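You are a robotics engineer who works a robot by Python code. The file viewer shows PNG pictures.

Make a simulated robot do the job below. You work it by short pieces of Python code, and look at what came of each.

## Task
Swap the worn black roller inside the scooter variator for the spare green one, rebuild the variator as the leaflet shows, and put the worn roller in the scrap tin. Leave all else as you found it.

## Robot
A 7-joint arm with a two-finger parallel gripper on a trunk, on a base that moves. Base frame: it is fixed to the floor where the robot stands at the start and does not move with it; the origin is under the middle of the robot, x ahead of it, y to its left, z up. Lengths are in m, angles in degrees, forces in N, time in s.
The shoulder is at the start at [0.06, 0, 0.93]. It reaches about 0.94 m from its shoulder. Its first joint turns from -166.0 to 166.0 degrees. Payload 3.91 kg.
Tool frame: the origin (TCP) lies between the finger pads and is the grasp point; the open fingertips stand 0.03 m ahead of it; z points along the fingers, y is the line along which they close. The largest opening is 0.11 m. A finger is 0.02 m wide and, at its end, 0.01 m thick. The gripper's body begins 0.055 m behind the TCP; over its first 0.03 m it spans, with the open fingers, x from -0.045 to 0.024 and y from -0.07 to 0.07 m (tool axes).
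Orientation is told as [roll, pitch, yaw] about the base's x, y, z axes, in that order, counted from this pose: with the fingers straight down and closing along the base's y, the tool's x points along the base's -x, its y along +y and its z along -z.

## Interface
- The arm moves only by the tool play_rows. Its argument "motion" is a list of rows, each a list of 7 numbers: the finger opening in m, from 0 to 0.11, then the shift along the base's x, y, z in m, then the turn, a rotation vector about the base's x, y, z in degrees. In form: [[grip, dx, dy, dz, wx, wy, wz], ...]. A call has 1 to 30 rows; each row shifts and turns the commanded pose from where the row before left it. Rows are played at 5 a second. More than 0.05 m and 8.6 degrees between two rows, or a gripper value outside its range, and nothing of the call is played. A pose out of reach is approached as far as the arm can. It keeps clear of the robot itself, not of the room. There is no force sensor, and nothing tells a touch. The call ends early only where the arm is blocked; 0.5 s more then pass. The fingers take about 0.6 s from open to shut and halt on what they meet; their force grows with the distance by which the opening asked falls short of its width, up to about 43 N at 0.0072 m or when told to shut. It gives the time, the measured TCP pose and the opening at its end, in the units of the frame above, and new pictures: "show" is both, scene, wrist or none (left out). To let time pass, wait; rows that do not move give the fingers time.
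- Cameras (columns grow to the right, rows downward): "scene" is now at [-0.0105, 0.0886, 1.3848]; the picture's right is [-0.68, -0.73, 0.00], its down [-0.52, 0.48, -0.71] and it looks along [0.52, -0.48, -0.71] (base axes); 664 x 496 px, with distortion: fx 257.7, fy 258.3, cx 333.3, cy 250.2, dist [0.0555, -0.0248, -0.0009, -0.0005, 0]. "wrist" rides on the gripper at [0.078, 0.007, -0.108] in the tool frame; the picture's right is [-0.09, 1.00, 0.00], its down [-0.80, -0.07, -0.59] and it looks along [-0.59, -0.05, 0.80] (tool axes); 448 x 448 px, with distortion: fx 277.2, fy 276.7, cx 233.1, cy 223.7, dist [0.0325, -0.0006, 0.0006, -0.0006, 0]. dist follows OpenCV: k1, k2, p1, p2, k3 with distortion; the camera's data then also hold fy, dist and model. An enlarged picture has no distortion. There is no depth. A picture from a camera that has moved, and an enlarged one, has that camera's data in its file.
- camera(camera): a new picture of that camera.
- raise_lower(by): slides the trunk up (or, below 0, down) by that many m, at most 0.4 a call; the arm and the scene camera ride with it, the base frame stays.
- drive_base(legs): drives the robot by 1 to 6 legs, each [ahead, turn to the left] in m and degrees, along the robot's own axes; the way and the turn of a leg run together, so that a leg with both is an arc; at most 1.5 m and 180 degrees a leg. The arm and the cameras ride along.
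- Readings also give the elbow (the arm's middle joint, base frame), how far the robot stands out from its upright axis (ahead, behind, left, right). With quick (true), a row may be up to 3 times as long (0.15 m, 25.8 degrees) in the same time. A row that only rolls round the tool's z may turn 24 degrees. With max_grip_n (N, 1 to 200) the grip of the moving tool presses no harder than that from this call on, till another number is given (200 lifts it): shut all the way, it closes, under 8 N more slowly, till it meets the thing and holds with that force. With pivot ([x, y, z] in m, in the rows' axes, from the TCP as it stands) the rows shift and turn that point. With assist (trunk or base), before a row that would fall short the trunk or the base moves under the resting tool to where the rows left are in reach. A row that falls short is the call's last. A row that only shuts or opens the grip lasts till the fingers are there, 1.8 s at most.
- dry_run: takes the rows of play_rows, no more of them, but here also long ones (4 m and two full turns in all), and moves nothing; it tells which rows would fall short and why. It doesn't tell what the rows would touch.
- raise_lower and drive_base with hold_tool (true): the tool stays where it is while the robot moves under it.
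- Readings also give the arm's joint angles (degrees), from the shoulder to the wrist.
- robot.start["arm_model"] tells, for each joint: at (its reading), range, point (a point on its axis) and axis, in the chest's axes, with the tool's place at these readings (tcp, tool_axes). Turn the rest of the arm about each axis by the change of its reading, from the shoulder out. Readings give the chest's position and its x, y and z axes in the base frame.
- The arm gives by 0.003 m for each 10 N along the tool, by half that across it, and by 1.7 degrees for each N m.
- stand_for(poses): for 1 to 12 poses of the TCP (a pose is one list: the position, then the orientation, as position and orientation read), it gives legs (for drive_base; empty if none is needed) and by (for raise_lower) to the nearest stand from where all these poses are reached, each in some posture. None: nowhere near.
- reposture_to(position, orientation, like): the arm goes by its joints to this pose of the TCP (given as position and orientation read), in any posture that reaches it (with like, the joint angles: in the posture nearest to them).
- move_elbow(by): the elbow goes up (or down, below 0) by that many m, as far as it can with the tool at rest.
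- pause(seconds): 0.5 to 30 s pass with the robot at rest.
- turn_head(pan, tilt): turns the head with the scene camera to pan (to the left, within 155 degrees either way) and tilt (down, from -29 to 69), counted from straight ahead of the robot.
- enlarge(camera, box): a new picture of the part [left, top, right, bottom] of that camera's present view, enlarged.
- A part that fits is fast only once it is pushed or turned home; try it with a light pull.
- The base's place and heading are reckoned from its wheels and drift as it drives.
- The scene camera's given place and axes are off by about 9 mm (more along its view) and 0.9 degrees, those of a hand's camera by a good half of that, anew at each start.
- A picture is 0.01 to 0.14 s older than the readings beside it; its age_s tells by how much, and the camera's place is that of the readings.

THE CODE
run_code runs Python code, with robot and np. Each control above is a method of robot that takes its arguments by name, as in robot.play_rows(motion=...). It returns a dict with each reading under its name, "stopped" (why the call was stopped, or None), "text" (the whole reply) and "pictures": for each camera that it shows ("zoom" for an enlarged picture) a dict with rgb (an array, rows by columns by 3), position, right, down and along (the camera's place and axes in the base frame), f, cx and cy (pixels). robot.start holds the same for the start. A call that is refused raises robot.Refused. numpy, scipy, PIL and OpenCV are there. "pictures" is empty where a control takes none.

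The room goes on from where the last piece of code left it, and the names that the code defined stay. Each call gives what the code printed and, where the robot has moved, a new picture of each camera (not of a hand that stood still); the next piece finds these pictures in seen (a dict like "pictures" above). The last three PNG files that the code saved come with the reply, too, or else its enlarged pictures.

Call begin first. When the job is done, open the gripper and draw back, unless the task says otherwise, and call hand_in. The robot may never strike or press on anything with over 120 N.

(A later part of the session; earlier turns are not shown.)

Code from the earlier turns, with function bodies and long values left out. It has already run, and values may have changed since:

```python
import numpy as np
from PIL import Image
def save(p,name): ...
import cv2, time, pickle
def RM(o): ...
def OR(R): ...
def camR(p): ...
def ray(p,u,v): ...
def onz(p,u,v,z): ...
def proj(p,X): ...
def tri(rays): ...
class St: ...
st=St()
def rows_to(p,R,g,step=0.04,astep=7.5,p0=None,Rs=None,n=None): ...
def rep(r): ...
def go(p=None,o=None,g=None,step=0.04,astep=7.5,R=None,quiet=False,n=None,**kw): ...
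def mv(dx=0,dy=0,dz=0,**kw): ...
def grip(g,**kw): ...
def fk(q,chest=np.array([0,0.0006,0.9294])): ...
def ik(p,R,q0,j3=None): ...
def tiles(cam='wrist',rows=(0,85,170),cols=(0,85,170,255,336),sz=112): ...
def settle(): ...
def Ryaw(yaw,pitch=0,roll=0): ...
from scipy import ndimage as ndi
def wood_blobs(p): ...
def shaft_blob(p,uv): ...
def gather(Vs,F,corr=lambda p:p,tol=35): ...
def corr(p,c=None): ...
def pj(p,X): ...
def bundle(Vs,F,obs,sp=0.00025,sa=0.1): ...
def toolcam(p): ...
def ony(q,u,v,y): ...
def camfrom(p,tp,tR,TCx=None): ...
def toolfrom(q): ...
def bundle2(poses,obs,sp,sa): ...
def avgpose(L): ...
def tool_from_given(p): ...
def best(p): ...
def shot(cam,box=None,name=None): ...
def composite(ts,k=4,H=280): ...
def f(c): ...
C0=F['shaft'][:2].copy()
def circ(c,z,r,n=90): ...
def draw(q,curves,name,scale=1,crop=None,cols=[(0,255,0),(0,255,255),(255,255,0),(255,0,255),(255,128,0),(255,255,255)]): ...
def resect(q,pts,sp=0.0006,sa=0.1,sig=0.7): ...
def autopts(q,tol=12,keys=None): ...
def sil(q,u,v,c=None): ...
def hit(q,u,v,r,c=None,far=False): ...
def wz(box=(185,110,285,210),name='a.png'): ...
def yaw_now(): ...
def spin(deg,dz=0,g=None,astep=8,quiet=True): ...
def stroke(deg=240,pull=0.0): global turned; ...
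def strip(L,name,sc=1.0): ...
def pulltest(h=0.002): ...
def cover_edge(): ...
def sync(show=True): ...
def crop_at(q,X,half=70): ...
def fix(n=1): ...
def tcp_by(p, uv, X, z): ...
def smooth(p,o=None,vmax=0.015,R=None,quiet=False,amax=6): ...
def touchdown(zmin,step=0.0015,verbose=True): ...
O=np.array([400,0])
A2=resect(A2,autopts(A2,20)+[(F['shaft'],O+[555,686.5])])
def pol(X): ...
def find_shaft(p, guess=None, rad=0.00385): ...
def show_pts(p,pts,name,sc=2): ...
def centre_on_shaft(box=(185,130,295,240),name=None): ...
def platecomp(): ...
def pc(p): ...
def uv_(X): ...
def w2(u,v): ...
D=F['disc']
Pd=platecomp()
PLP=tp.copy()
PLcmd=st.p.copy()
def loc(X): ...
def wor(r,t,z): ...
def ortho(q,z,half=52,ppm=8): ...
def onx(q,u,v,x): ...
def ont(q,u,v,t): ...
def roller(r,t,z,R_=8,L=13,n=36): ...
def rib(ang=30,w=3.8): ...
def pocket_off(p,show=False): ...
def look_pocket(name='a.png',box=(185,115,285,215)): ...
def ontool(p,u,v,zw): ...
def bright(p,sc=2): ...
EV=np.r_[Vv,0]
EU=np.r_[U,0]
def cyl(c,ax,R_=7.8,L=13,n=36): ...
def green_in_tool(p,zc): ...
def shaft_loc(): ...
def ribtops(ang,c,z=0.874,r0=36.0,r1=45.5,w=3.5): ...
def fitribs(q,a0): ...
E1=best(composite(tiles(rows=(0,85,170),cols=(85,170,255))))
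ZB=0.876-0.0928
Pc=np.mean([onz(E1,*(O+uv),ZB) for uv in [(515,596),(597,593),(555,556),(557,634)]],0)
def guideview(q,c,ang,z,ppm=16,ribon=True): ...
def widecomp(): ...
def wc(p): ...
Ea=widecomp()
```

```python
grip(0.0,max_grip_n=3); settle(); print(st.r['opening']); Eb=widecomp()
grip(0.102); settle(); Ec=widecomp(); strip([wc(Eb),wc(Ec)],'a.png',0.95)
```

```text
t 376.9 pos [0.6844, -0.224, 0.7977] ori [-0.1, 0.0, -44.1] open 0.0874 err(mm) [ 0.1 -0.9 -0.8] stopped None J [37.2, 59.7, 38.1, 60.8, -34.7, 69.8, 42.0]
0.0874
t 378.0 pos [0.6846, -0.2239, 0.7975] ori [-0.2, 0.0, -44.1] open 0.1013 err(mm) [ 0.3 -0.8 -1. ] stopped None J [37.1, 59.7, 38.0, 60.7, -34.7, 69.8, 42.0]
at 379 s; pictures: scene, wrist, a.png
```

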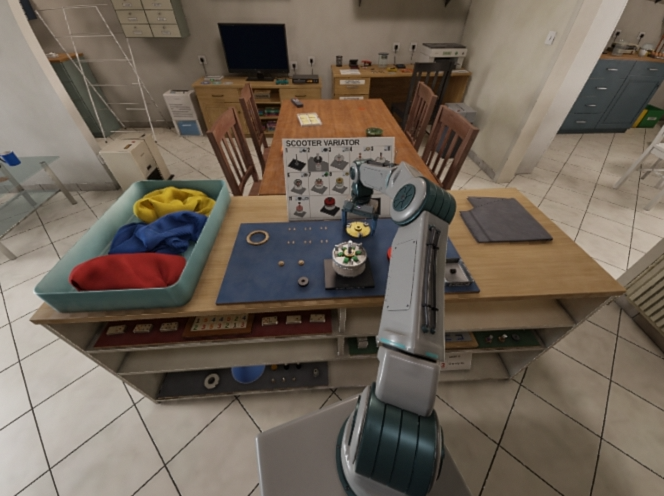

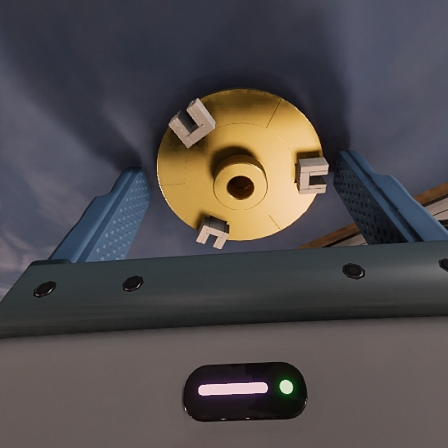

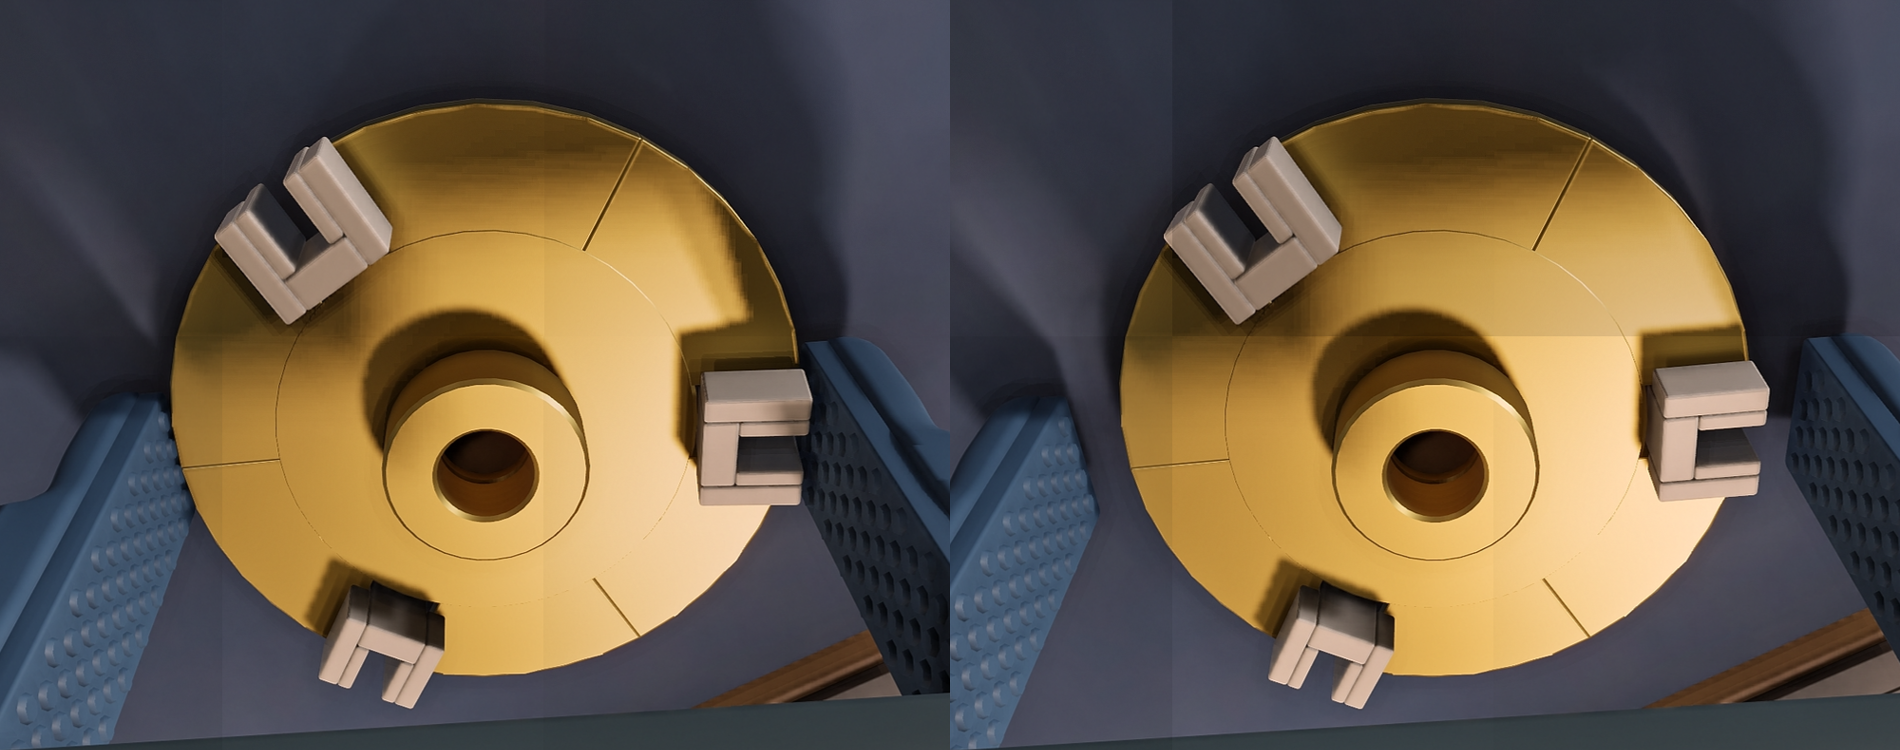

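```python
mv(dz=0.035,step=0.01,quiet=True)
Pc2=Pc+np.array([np.cos(np.radians(45.9)),np.sin(np.radians(45.9)),0])*0.0012
go([Pc2[0],Pc2[1],0.8335],[0,0,15.9]); go([Pc2[0],Pc2[1],0.7985],step=0.006); sync(); Ea=widecomp()
grip(0.0,max_grip_n=3); settle(); print(st.r['opening']); Eb=widecomp()
grip(0.102); settle(); Ec=widecomp(); strip([wc(Ea),wc(Ec)],'a.png',0.95)
mv(dz=0.035,step=0.01,quiet=True); go([Pc2[0]-0.002,Pc2[1],0.86],[0,0,-15]); sync()
E2=best(composite(tiles(rows=(0,85,170),cols=(85,170,255)))); Image.fromarray(E2['rgb'][0:900,400:1450]).save('b.png')
```

```text
t 381.8 pos [0.6856, -0.2223, 0.8337] ori [-0.1, 0.0, 16.1] open 0.1013 err(mm) [ 0.4 -0.   0.2] stopped None J [41.2, 60.9, 50.2, 59.2, -43.7, 76.5, -14.6]
t 383.2 pos [0.6849, -0.2206, 0.8008] ori [0.0, 0.0, 15.9] open 0.1013 err(mm) [-0.3  1.7  2.3] stopped None J [41.1, 62.8, 48.6, 61.4, -44.4, 72.7, -13.5]
sync: est-cmd mm [-0.5  1.1  1.6] rot [-0.06 -0.02  0.02] est [ 0.6847 -0.2211  0.8001]
t 385.8 pos [0.6851, -0.2208, 0.801] ori [0.1, 0.0, 15.9] open 0.0874 err(mm) [-0.1  1.5  2.5] stopped None J [41.1, 62.8, 48.5, 61.2, -44.3, 72.8, -13.6]
0.0875
t 386.9 pos [0.6852, -0.2208, 0.8008] ori [0.1, 0.0, 15.9] open 0.1023 err(mm) [0.  1.5 2.3] stopped None J [41.1, 62.8, 48.5, 61.2, -44.3, 72.8, -13.6]
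t 390.2 pos [0.6839, -0.2225, 0.8611] ori [0.0, -0.1, -15.0] open 0.1023 err(mm) [ 0.7 -0.2  1.1] stopped None J [39.2, 57.4, 45.1, 58.0, -37.8, 77.3, 13.9]
sync: est-cmd mm [0.8 0.5 1.5] rot [-0.02 -0.09  0.06] est [ 0.684  -0.2217  0.8615]
at 391 s; pictures: scene, wrist, a.png, b.png
```

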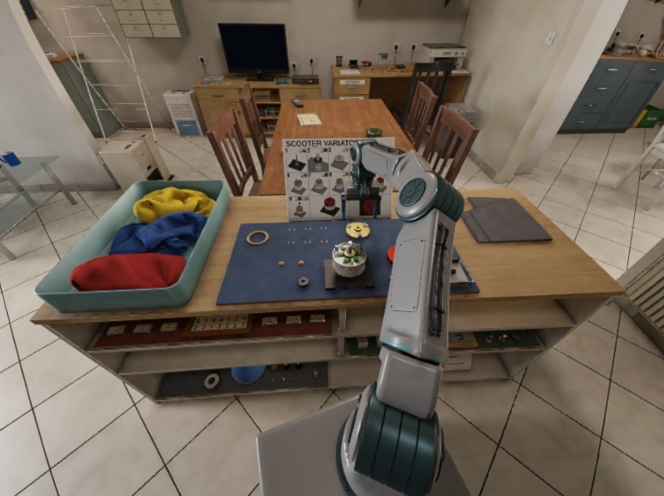

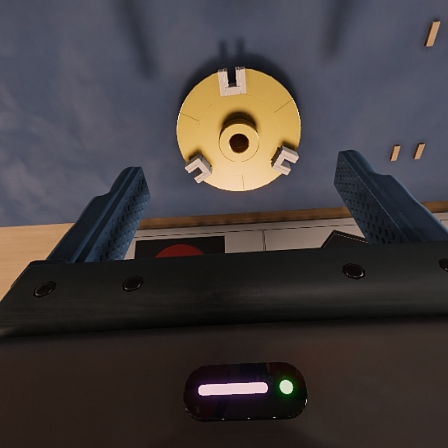

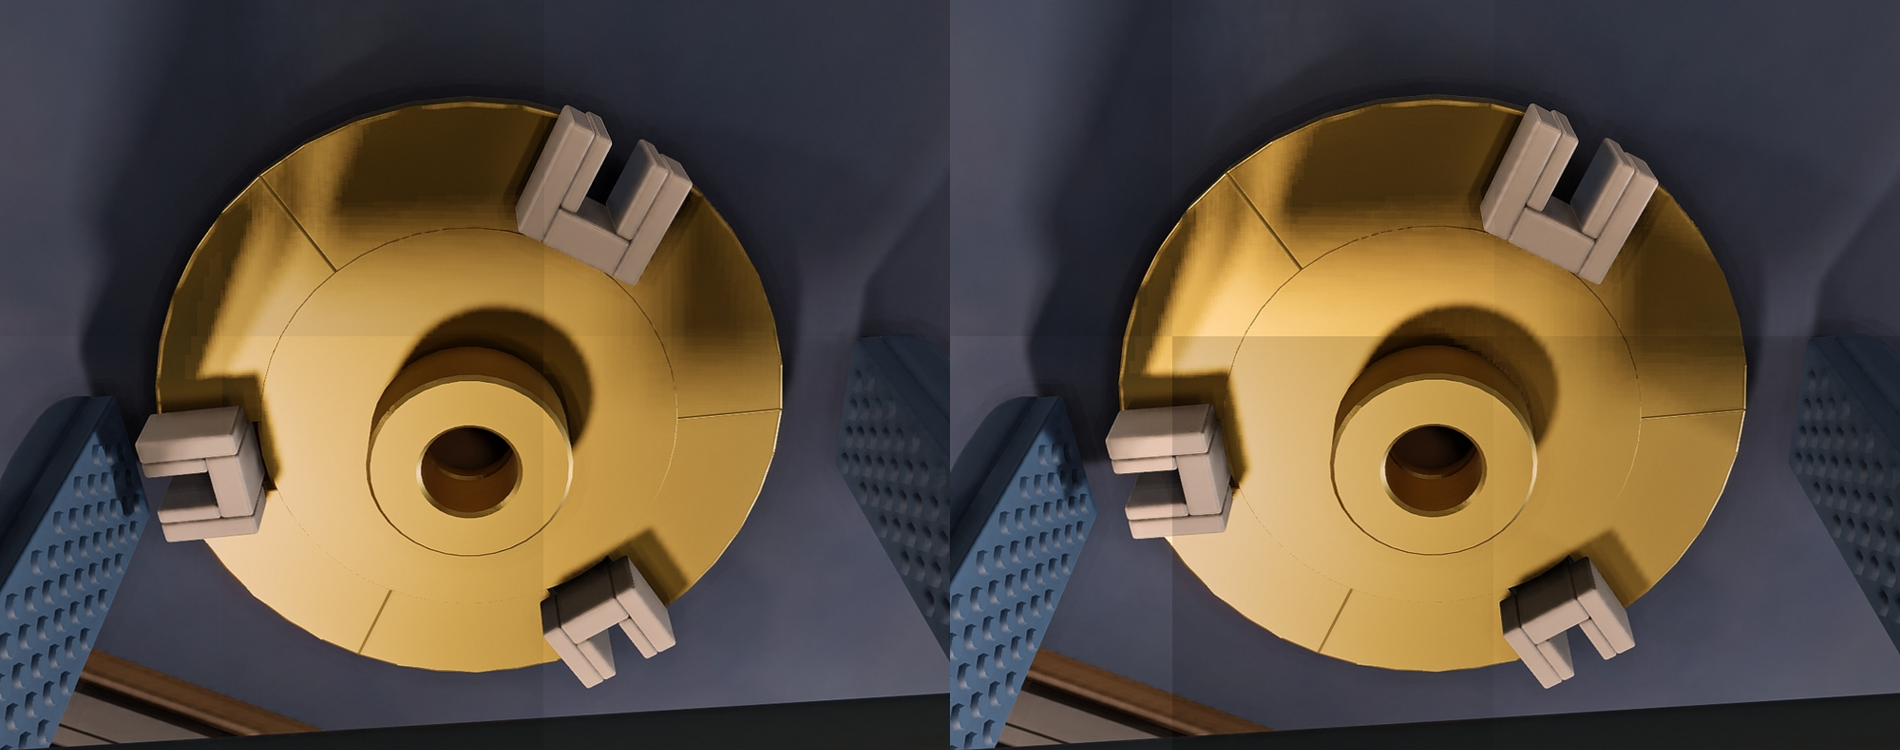

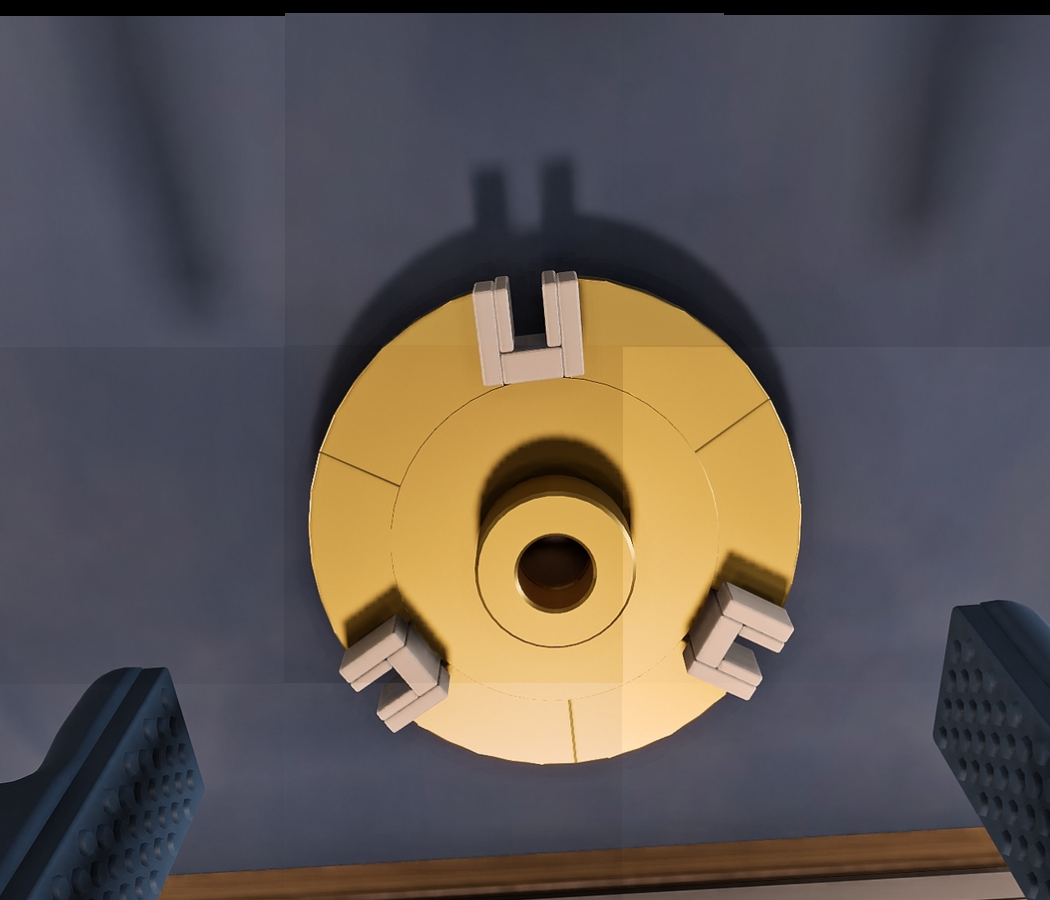

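```python
pts=[onz(E2,*(O+uv),ZB) for uv in [(515,574),(597,571),(555,533),(557,613)]]; Pc=np.mean(pts,0); print(Pc,[np.linalg.norm(x-Pc)*1000 for x in pts])
for uv in [(320,452),(769,399),(576,762)]:
    X=onz(E2,*(O+uv),ZB-0.010)-Pc; print('seam',np.degrees(np.arctan2(X[1],X[0])),np.linalg.norm(X[:2]))
Image.fromarray(np.vstack([guideview(E2,Pc,166.6,0.8745-0.0928),guideview(E2,Pc,167.0,0.8745-0.0928)])).save('a.png')
```

```text
[ 0.6842 -0.2213  0.7832] [np.float64(7.0668307226363805), np.float64(7.063387627658484), np.float64(6.985260438752019), np.float64(7.234596286073971)]
seam -133.16197186454184 0.04373537064704023
seam 106.53382133045059 0.043535182267327804
seam -13.455865598845895 0.04370866260140227
at 391 s; pictures: a.png
```

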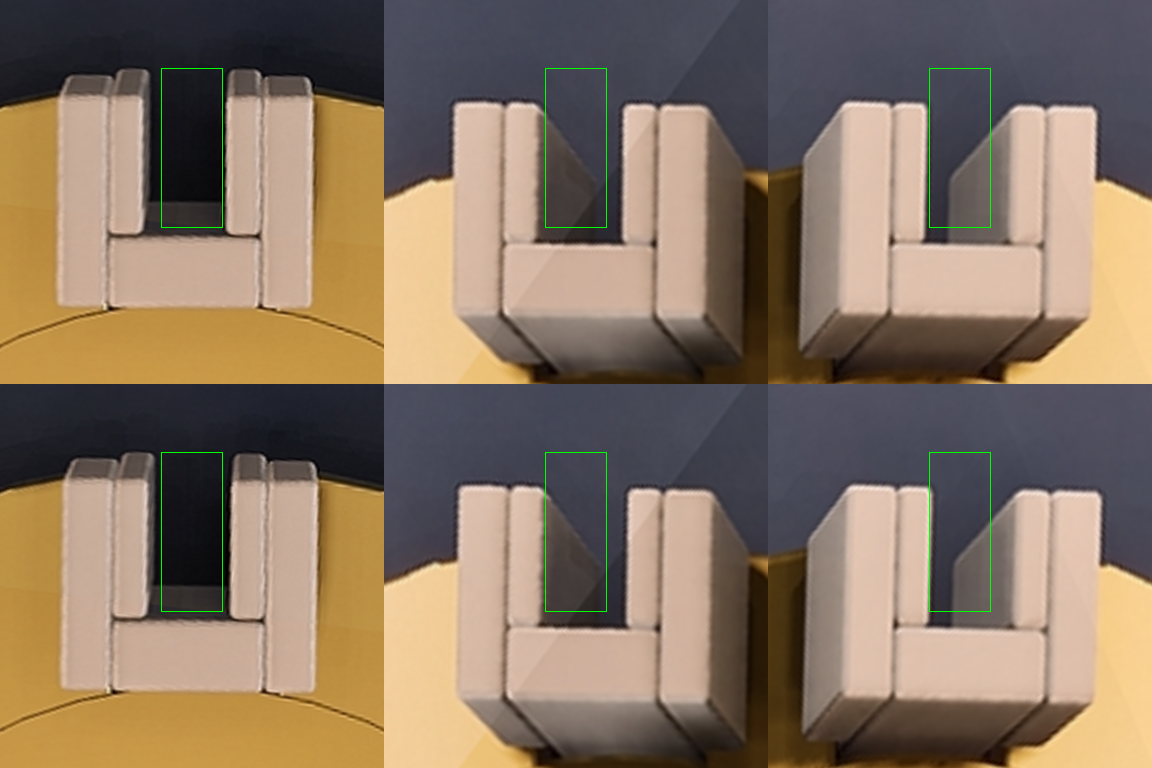

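```python
def fit_circle(p,X,rad,rng=20,sign=0):
    c=pj(p,circ(X,X[2],rad,64)[:-1]); c0=pj(p,X)[0]
    g=cv2.GaussianBlur(p['rgb'].astype(np.float32).mean(2),(0,0),0.8); n=(c-c0)/np.linalg.norm(c-c0,axis=1)[:,None]
    def score(d):
        a=c+d-2*n; b=c+d+2*n; e=ndi.map_coordinates(g,b.T[::-1],order=1)-ndi.map_coordinates(g,a.T[::-1],order=1)
        return np.sqrt(np.abs(e) if sign==0 else np.clip(sign*e,0,None)).mean()
    d=max([np.array([i,j]) for i in np.arange(-rng,rng+.1,1) for j in np.arange(-rng,rng+.1,1)],key=score)
    d=max([d+np.array([i,j]) for i in np.arange(-1,1.1,.2) for j in np.arange(-1,1.1,.2)],key=score)
    return c0+d,c+d
def centre_on(X,rad,sign=1,box=(185,125,295,235)):
    tp,tR=sync(False); p=wz(box,None); uv,c=fit_circle(p,X,rad,sign=sign); t=tcp_by(p,uv,X,0.5*(tp[2]+st.p[2]))
    print('vision-target mm',((t[:2]-X[:2])*1000).round(2),'est',((tp[:2]-X[:2])*1000).round(2),'z est',tp[2].round(4),'cmd',st.p)
    return t,show_pts(p,c,None)
st.p[2]+=0.001
go([Pc[0],Pc[1],0.84],g=0.033,step=0.01); go([Pc[0],Pc[1],0.817],step=0.006); t,im1=centre_on(Pc,0.0069)
st.p[:2]=t[:2]; go([Pc[0],Pc[1],0.8042],step=0.003); t,im2=centre_on(Pc,0.0069)
Image.fromarray(np.hstack([im1,im2])).save('a.png')
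```

```text
t 391.7 pos [0.6857, -0.2206, 0.8402] ori [0.0, 0.0, -14.9] open 0.0893 err(mm) [1.5 0.7 0.2] stopped None J [39.0, 58.7, 44.2, 58.9, -38.1, 75.2, 14.2]
t 393.3 pos [0.6845, -0.2208, 0.817] ori [0.1, 0.0, -15.0] open 0.0625 err(mm) [0.3 0.5 0. ] stopped None J [39.0, 59.9, 43.3, 60.3, -38.4, 72.7, 14.6]
vision-target mm [0.24 0.15] est [1.34 0.89] z est 0.817 cmd [ 0.6842 -0.2213  0.817 ]
t 396.3 pos [0.6853, -0.2218, 0.8038] ori [-0.1, 0.0, -15.0] open 0.0325 err(mm) [ 1.1 -0.5 -0.4] stopped None J [39.1, 60.5, 42.7, 61.3, -38.6, 71.0, 14.9]
vision-target mm [-0.07 -1.  ] est [ 0.44 -0.34] z est 0.8044 cmd [ 0.6842 -0.2213  0.8042]
at 397 s; pictures: scene, wrist, a.png
```

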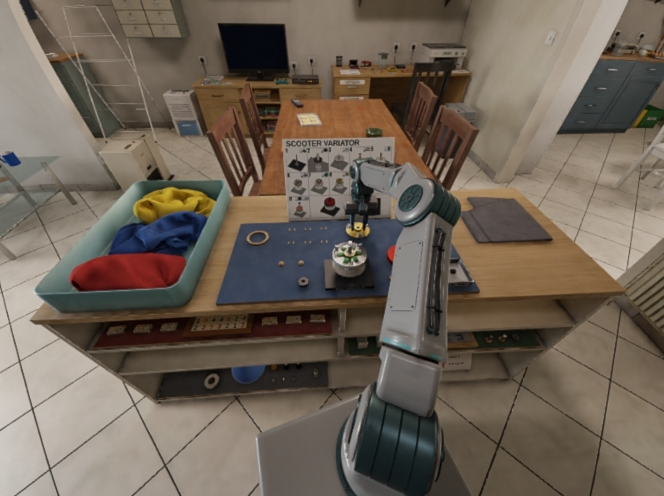

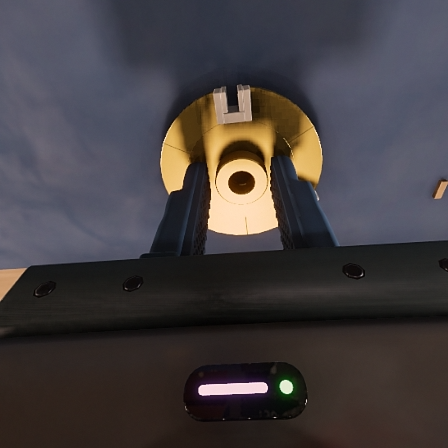

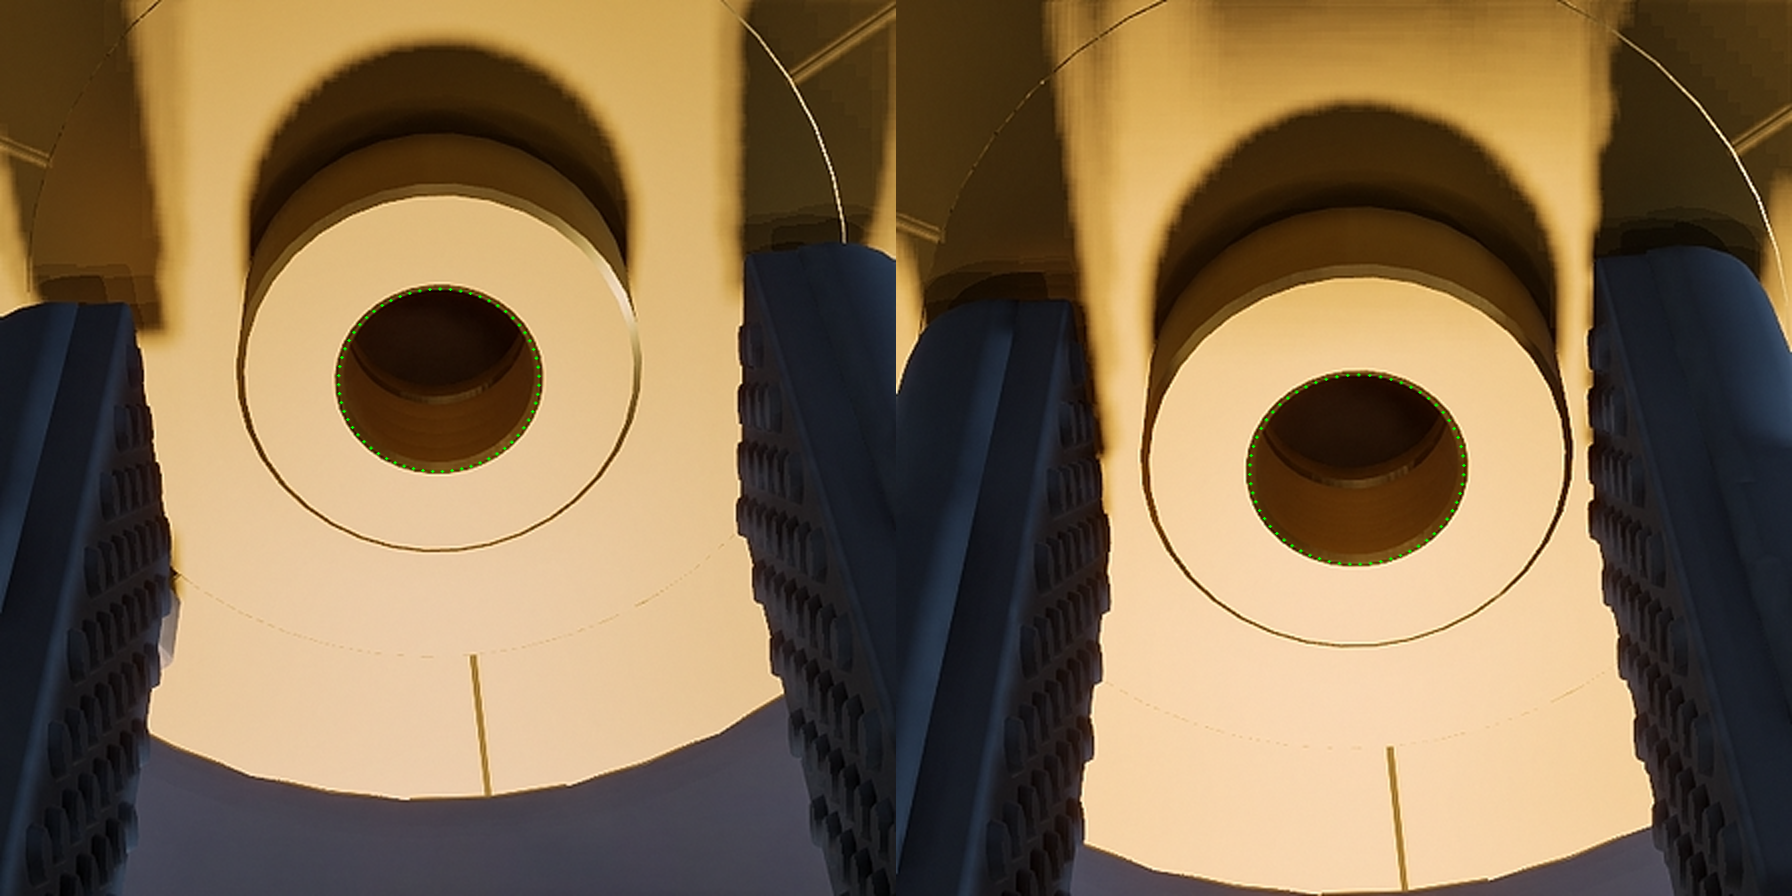

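```python
go(st.p+EV*0.0008,quiet=True); t,im2=centre_on(Pc,0.0069)
grip(0.0,max_grip_n=25); Q0=platecomp()
mv(dz=0.02,step=0.002,quiet=True); Q1=platecomp()
strip([pc(Pd),pc(Q1)],'a.png'); shot('scene',[332,205,386,245],'b.png');
```

```text
vision-target mm [ 0.42 -0.15] est [ 0.27 -0.23] z est 0.804 cmd [ 0.6845 -0.2205  0.8042]
t 398.5 pos [0.6842, -0.2221, 0.8034] ori [-0.1, -0.1, -15.0] open 0.0274 err(mm) [-0.3 -1.6 -0.8] stopped None J [39.5, 60.8, 44.0, 61.2, -39.8, 71.5, 15.4]
sync: est-cmd mm [ 0.  -1.  -0.2] rot [-0.11 -0.1   0.02] est [ 0.6845 -0.2215  0.804 ]
sync: est-cmd mm [-0.6  0.  -0.5] rot [-0.01 -0.12 -0.02] est [ 0.6838 -0.2205  0.8237]
at 402 s; pictures: scene, wrist, a.png, b.png
```

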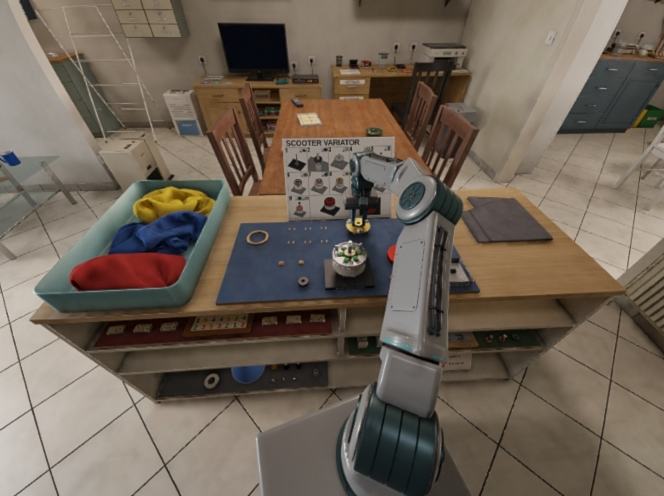

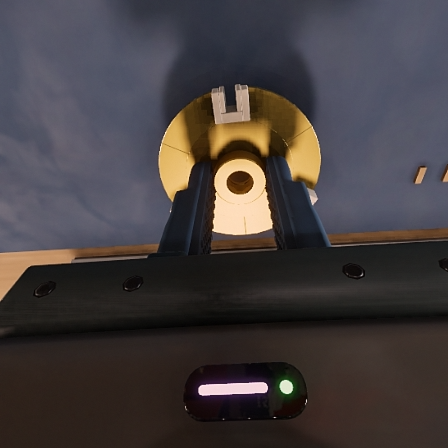

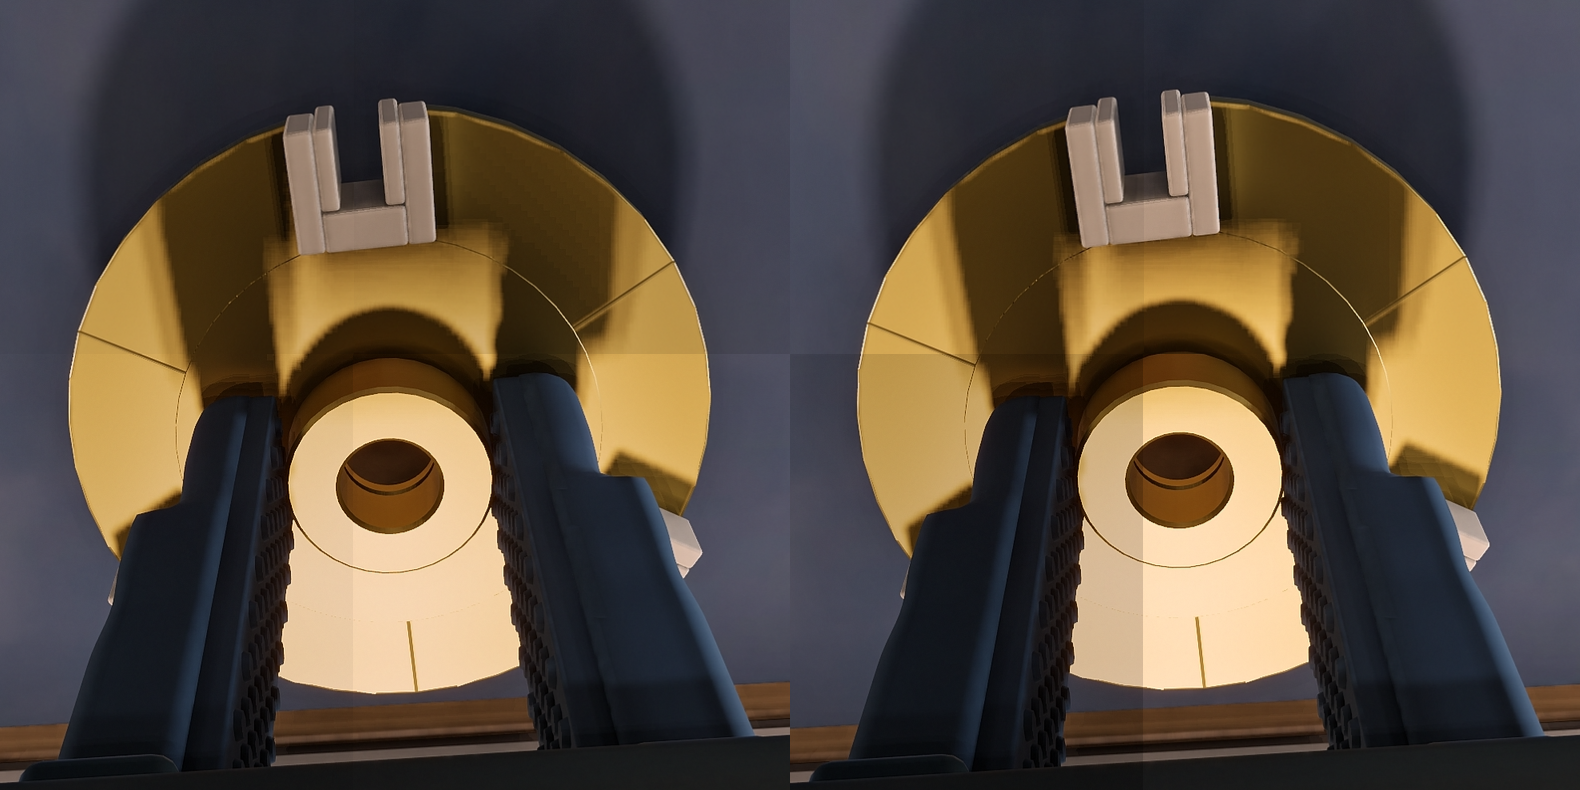

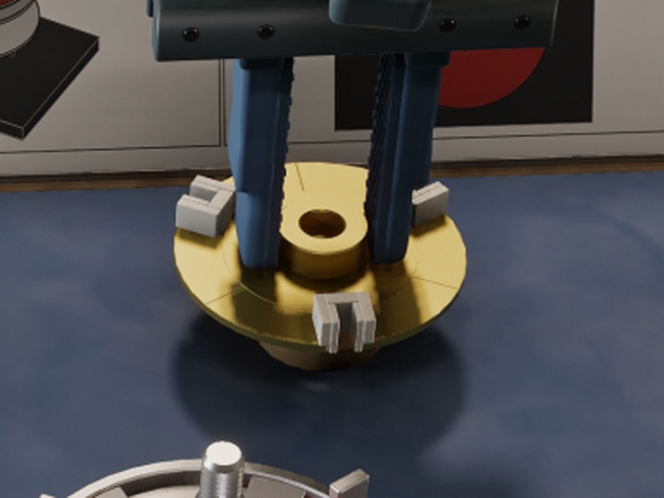

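```python
OP=np.array([570,250]); q=toolcam(Q1); zb=0.8040-ZB
pts=[onz(q,*(OP+uv),zb) for uv in [(336,483),(444,478),(389,432),(391,527)]]; BH=np.mean(pts,0); print('bore in tool',BH*1000)
Rw=RM([0,0,-15])
for uv in [(78,324),(676,257),(413,687)]:
    X=Rw@(onz(q,*(OP+uv),zb+0.010)-BH); print('seam',np.degrees(np.arctan2(X[1],X[0])),np.linalg.norm(X[:2]))
X=Rw@(np.mean([onz(q,*(OP+uv),zb+0.0015) for uv in [(329,125),(374,119),(335,200),(378,194)]],0)-BH); print('slot1',np.degrees(np.arctan2(X[1],X[0])),np.linalg.norm(X[:2]))
YP=-13.4
def plate_tcp(z,yaw=None,off=(0,0)):
    R=RM([0,0,YP if yaw is None else yaw]); o=R@np.r_[BH[:2],0]; return np.r_[C0-o[:2]+np.array(off),z]
smooth([st.p[0],st.p[1],0.9685]); smooth(plate_tcp(0.9685),[0,0,YP]); smooth(plate_tcp(0.946),vmax=0.005); Q2=platecomp()
P,N=ribtops(167.9,C0+np.array([-0.85,0])/1000)
draw(Q2,[P,circ(C0,0.9032,0.00385,30)],'a.png',1.4,[570,200,1360,990]); shot('scene',[323,222,377,272],'b.png');
```

```text
bore in tool [ 0.6251  0.2511 20.8   ]
seam -133.10030191820894 0.04375016982435196
seam 106.35076494351239 0.043740084760689725
seam -13.765332407966445 0.043521366119779
slot1 166.77520543079982 0.03949780724062154
t 405.3 pos [0.685, -0.2207, 0.9682] ori [-0.1, -0.1, -15.0] open 0.0273 err(mm) [ 0.5 -0.2 -0.3] stopped None J [35.6, 54.2, 46.4, 44.1, -36.1, 91.6, 9.7]
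t 410.3 pos [0.4998, -0.1092, 0.9679] ori [-0.1, 0.1, -13.4] open 0.0273 err(mm) [ 1.8 -0.7 -0.6] stopped None J [61.5, 21.2, 59.5, 103.1, -19.8, 67.1, 17.7]
t 412.2 pos [0.4983, -0.1088, 0.9448] ori [-0.1, 0.2, -13.4] open 0.0273 err(mm) [ 0.3 -0.3 -1.2] stopped None J [60.1, 22.5, 58.0, 105.4, -21.3, 63.9, 19.0]
sync: est-cmd mm [ 0.4  0.2 -0.6] rot [-0.04  0.14 -0.  ] est [ 0.4985 -0.1083  0.9454]
at 413 s; pictures: scene, wrist, a.png, b.png
```

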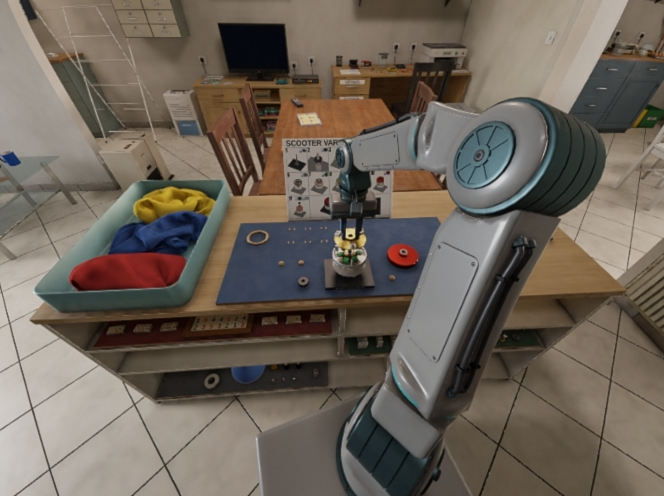

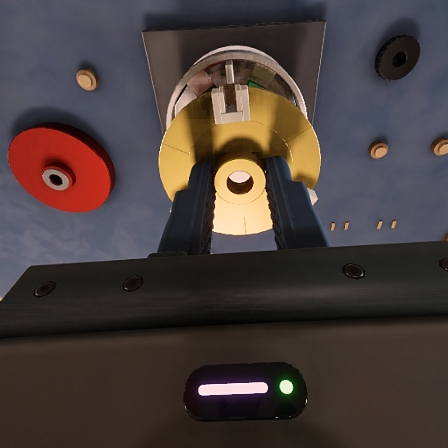

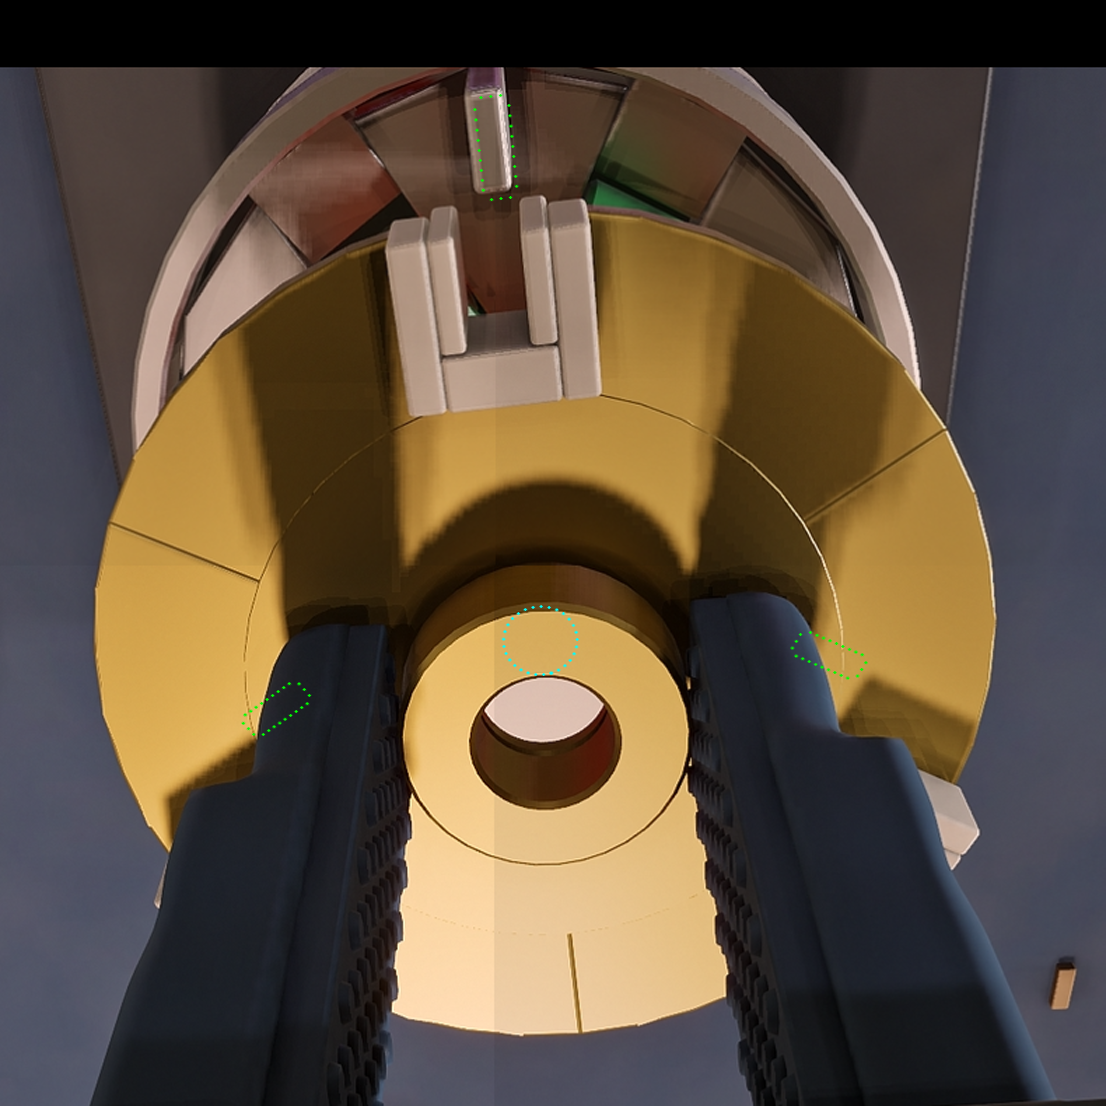

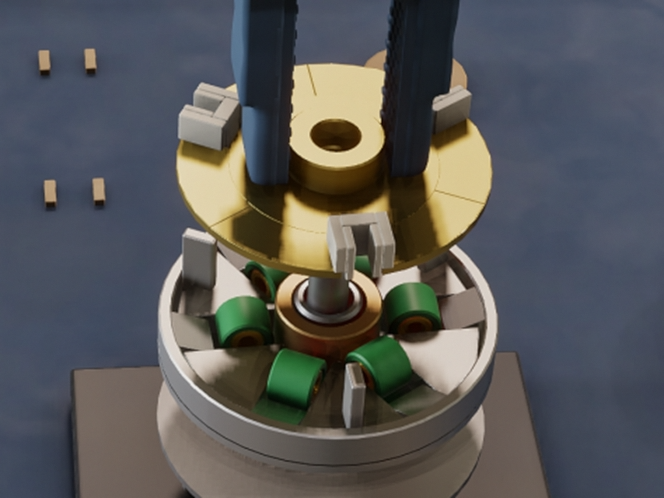

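```python
st.p=st.p+EV*0.0007+EU*0.0006
go(plate_tcp(0.9275),step=0.002,quiet=True); Q3=platecomp()
t,p=centre_on_shaft(box=(200,140,280,220),name='b.png'); print('want',((plate_tcp(0)[:2]-C0)*1000).round(2))
draw(Q3,[P,circ(C0,0.9032,0.00385,30)],'a.png',1.4,[570,250,1360,900]);
```

```text
sync: est-cmd mm [-0.3 -0.7  0.1] rot [-0.03  0.15 -0.03] est [ 0.4977 -0.1093  0.9276]
vision-C0 mm [ 0.41 -1.25] est-C0 [ 0.31 -1.12] z est 0.9276 cmd [ 0.498  -0.1085  0.9275]
want [ 0.55 -0.39]
at 416 s; pictures: scene, wrist, b.png, a.png
```

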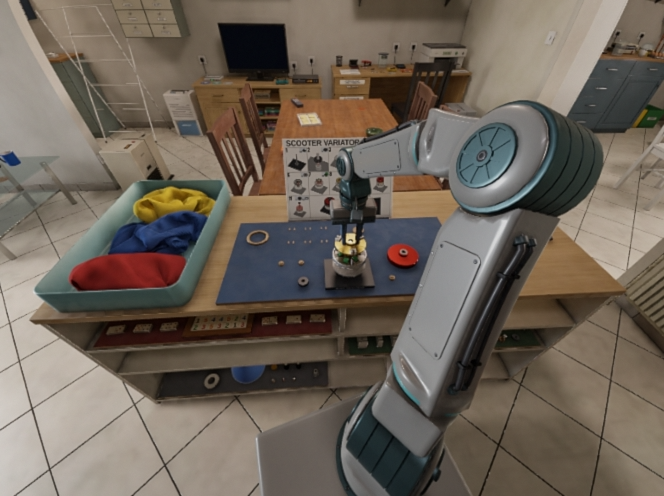

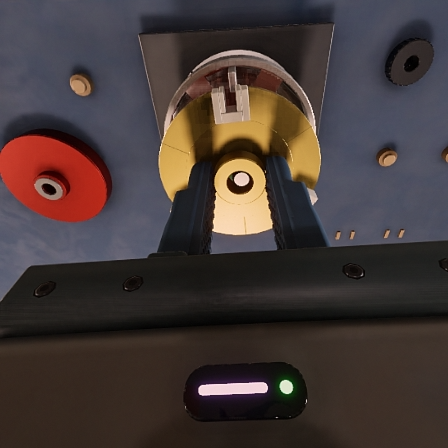

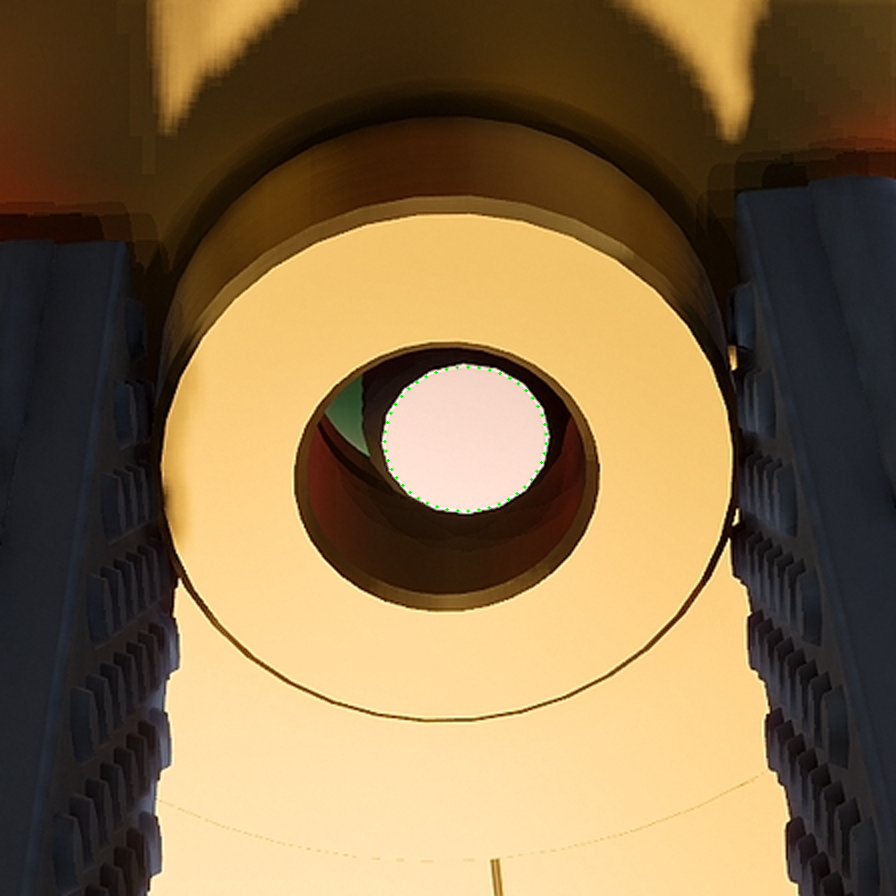

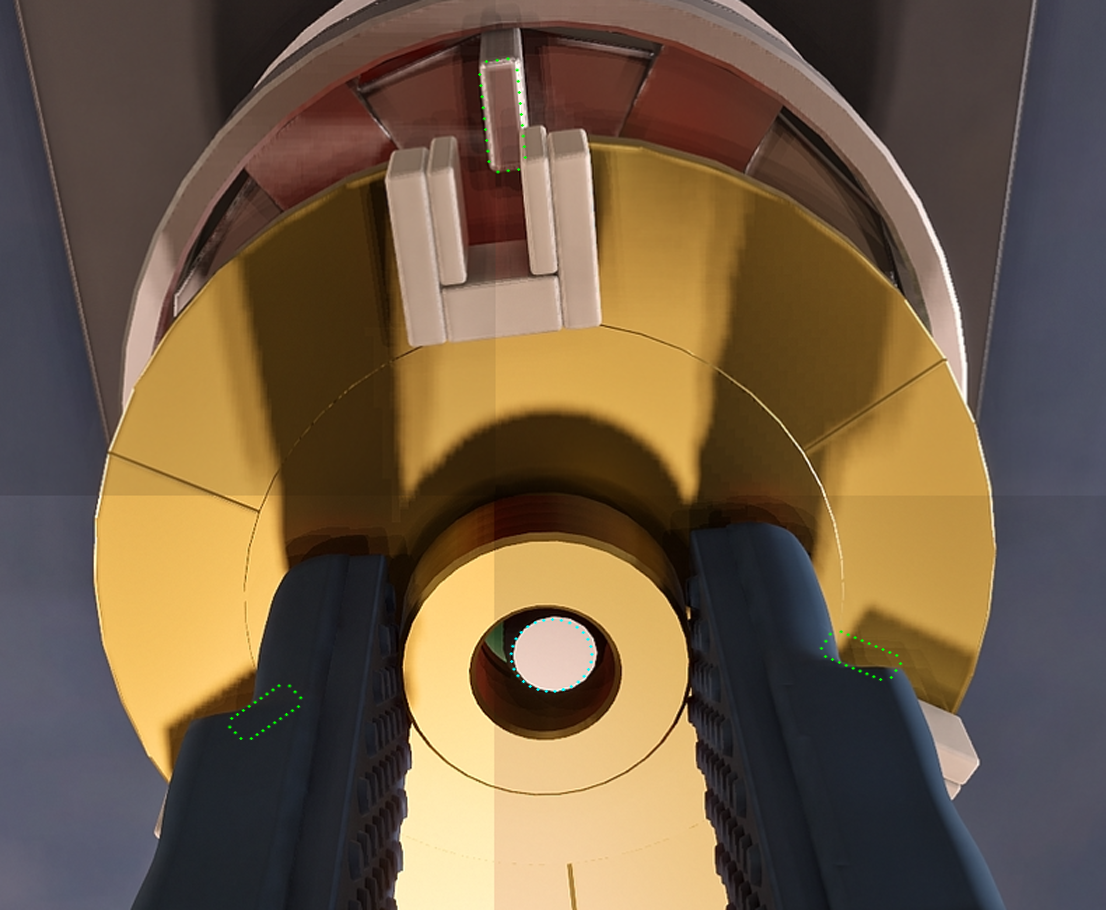

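```python
st.p[:2]=t[:2]
go(plate_tcp(0.925),quiet=True); t,p=centre_on_shaft(box=(200,140,280,220))
go(plate_tcp(0.9145),step=0.0015,quiet=True); t,p=centre_on_shaft(box=(200,150,280,230))
Q4=platecomp(); Q4=camfrom(Q4,t,Q4['bR'])
def slot_check(Q,ztcp,name):
    # ribs as seen now, carried up along the vertical to the guides' top face
    Pq=P.copy(); Pq[:,2]=ztcp-zb-0.0015
    return draw(Q,[P,Pq],name,3,[820,280,1060,530])
slot_check(Q4,t[2],'a.png'); shot('scene',[325,230,375,268],'b.png');
```

```text
vision-C0 mm [ 0.09 -0.05] est-C0 [-0.46  0.19] z est 0.9251 cmd [ 0.498  -0.1085  0.925 ]
vision-C0 mm [ 1.19 -0.15] est-C0 [ 0.25 -0.2 ] z est 0.9147 cmd [ 0.498  -0.1085  0.9145]
sync: est-cmd mm [-0.3  0.2  0.3] rot [-0.05  0.13 -0.03] est [ 0.4977 -0.1084  0.9148]
at 420 s; pictures: scene, wrist, a.png, b.png
```

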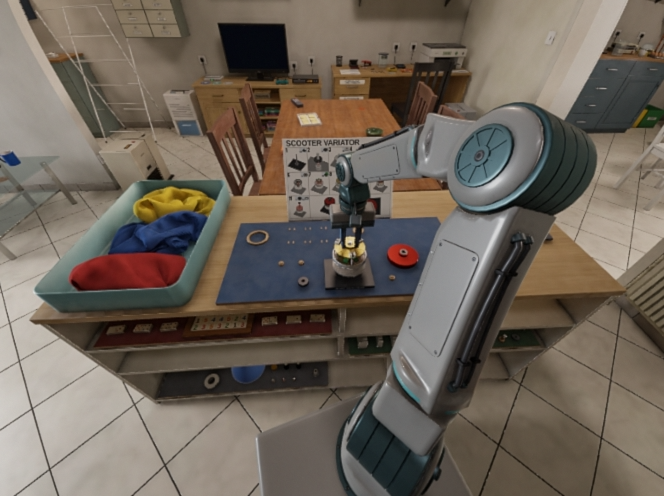

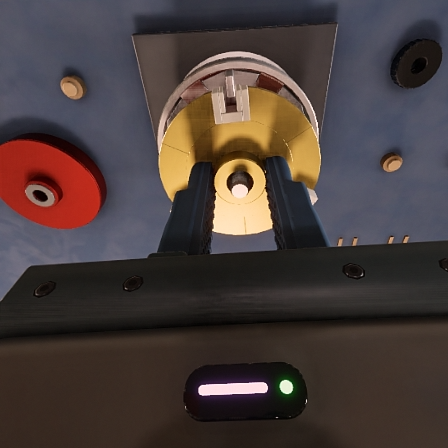

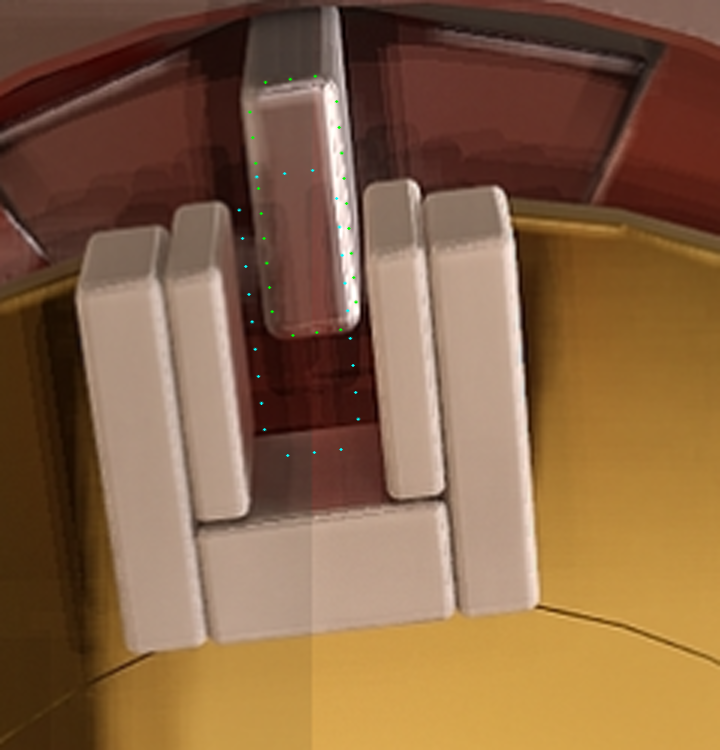

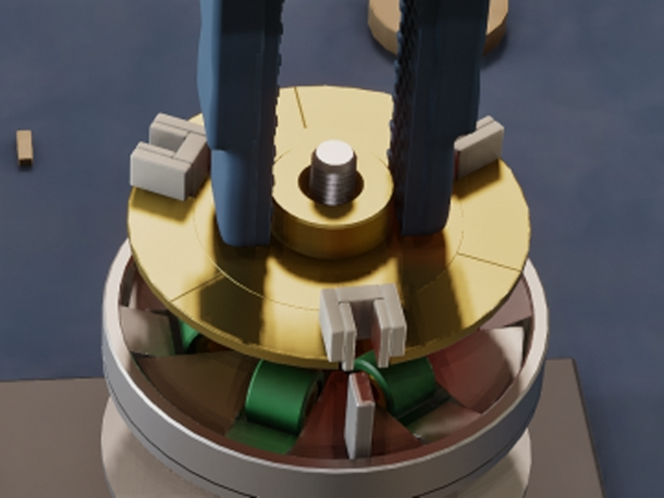

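```python
YP=-13.1
st.p[:2]=t[:2]
go(plate_tcp(0.913,off=(-0.0003,0)),[0,0,YP],quiet=True); t,p=centre_on_shaft(box=(200,150,280,230)); print('want',((plate_tcp(0,off=(-0.0003,0))[:2]-C0)*1000).round(2),st.r['orientation'])
Q4=platecomp(); Q4=camfrom(Q4,t,Q4['bR']); slot_check(Q4,t[2],'a.png'); ref=shot('scene',[325,230,375,268],'b.png');
```

```text
vision-C0 mm [ 0.27 -0.77] est-C0 [-0.3  -0.76] z est 0.913 cmd [ 0.4977 -0.1085  0.913 ]
want [ 0.25 -0.39] [0.0, 0.1, -12.9]
sync: est-cmd mm [-0.6 -0.4 -0. ] rot [0.04 0.09 0.16] est [ 0.4972 -0.1089  0.913 ]
at 421 s; pictures: scene, wrist, a.png, b.png
```

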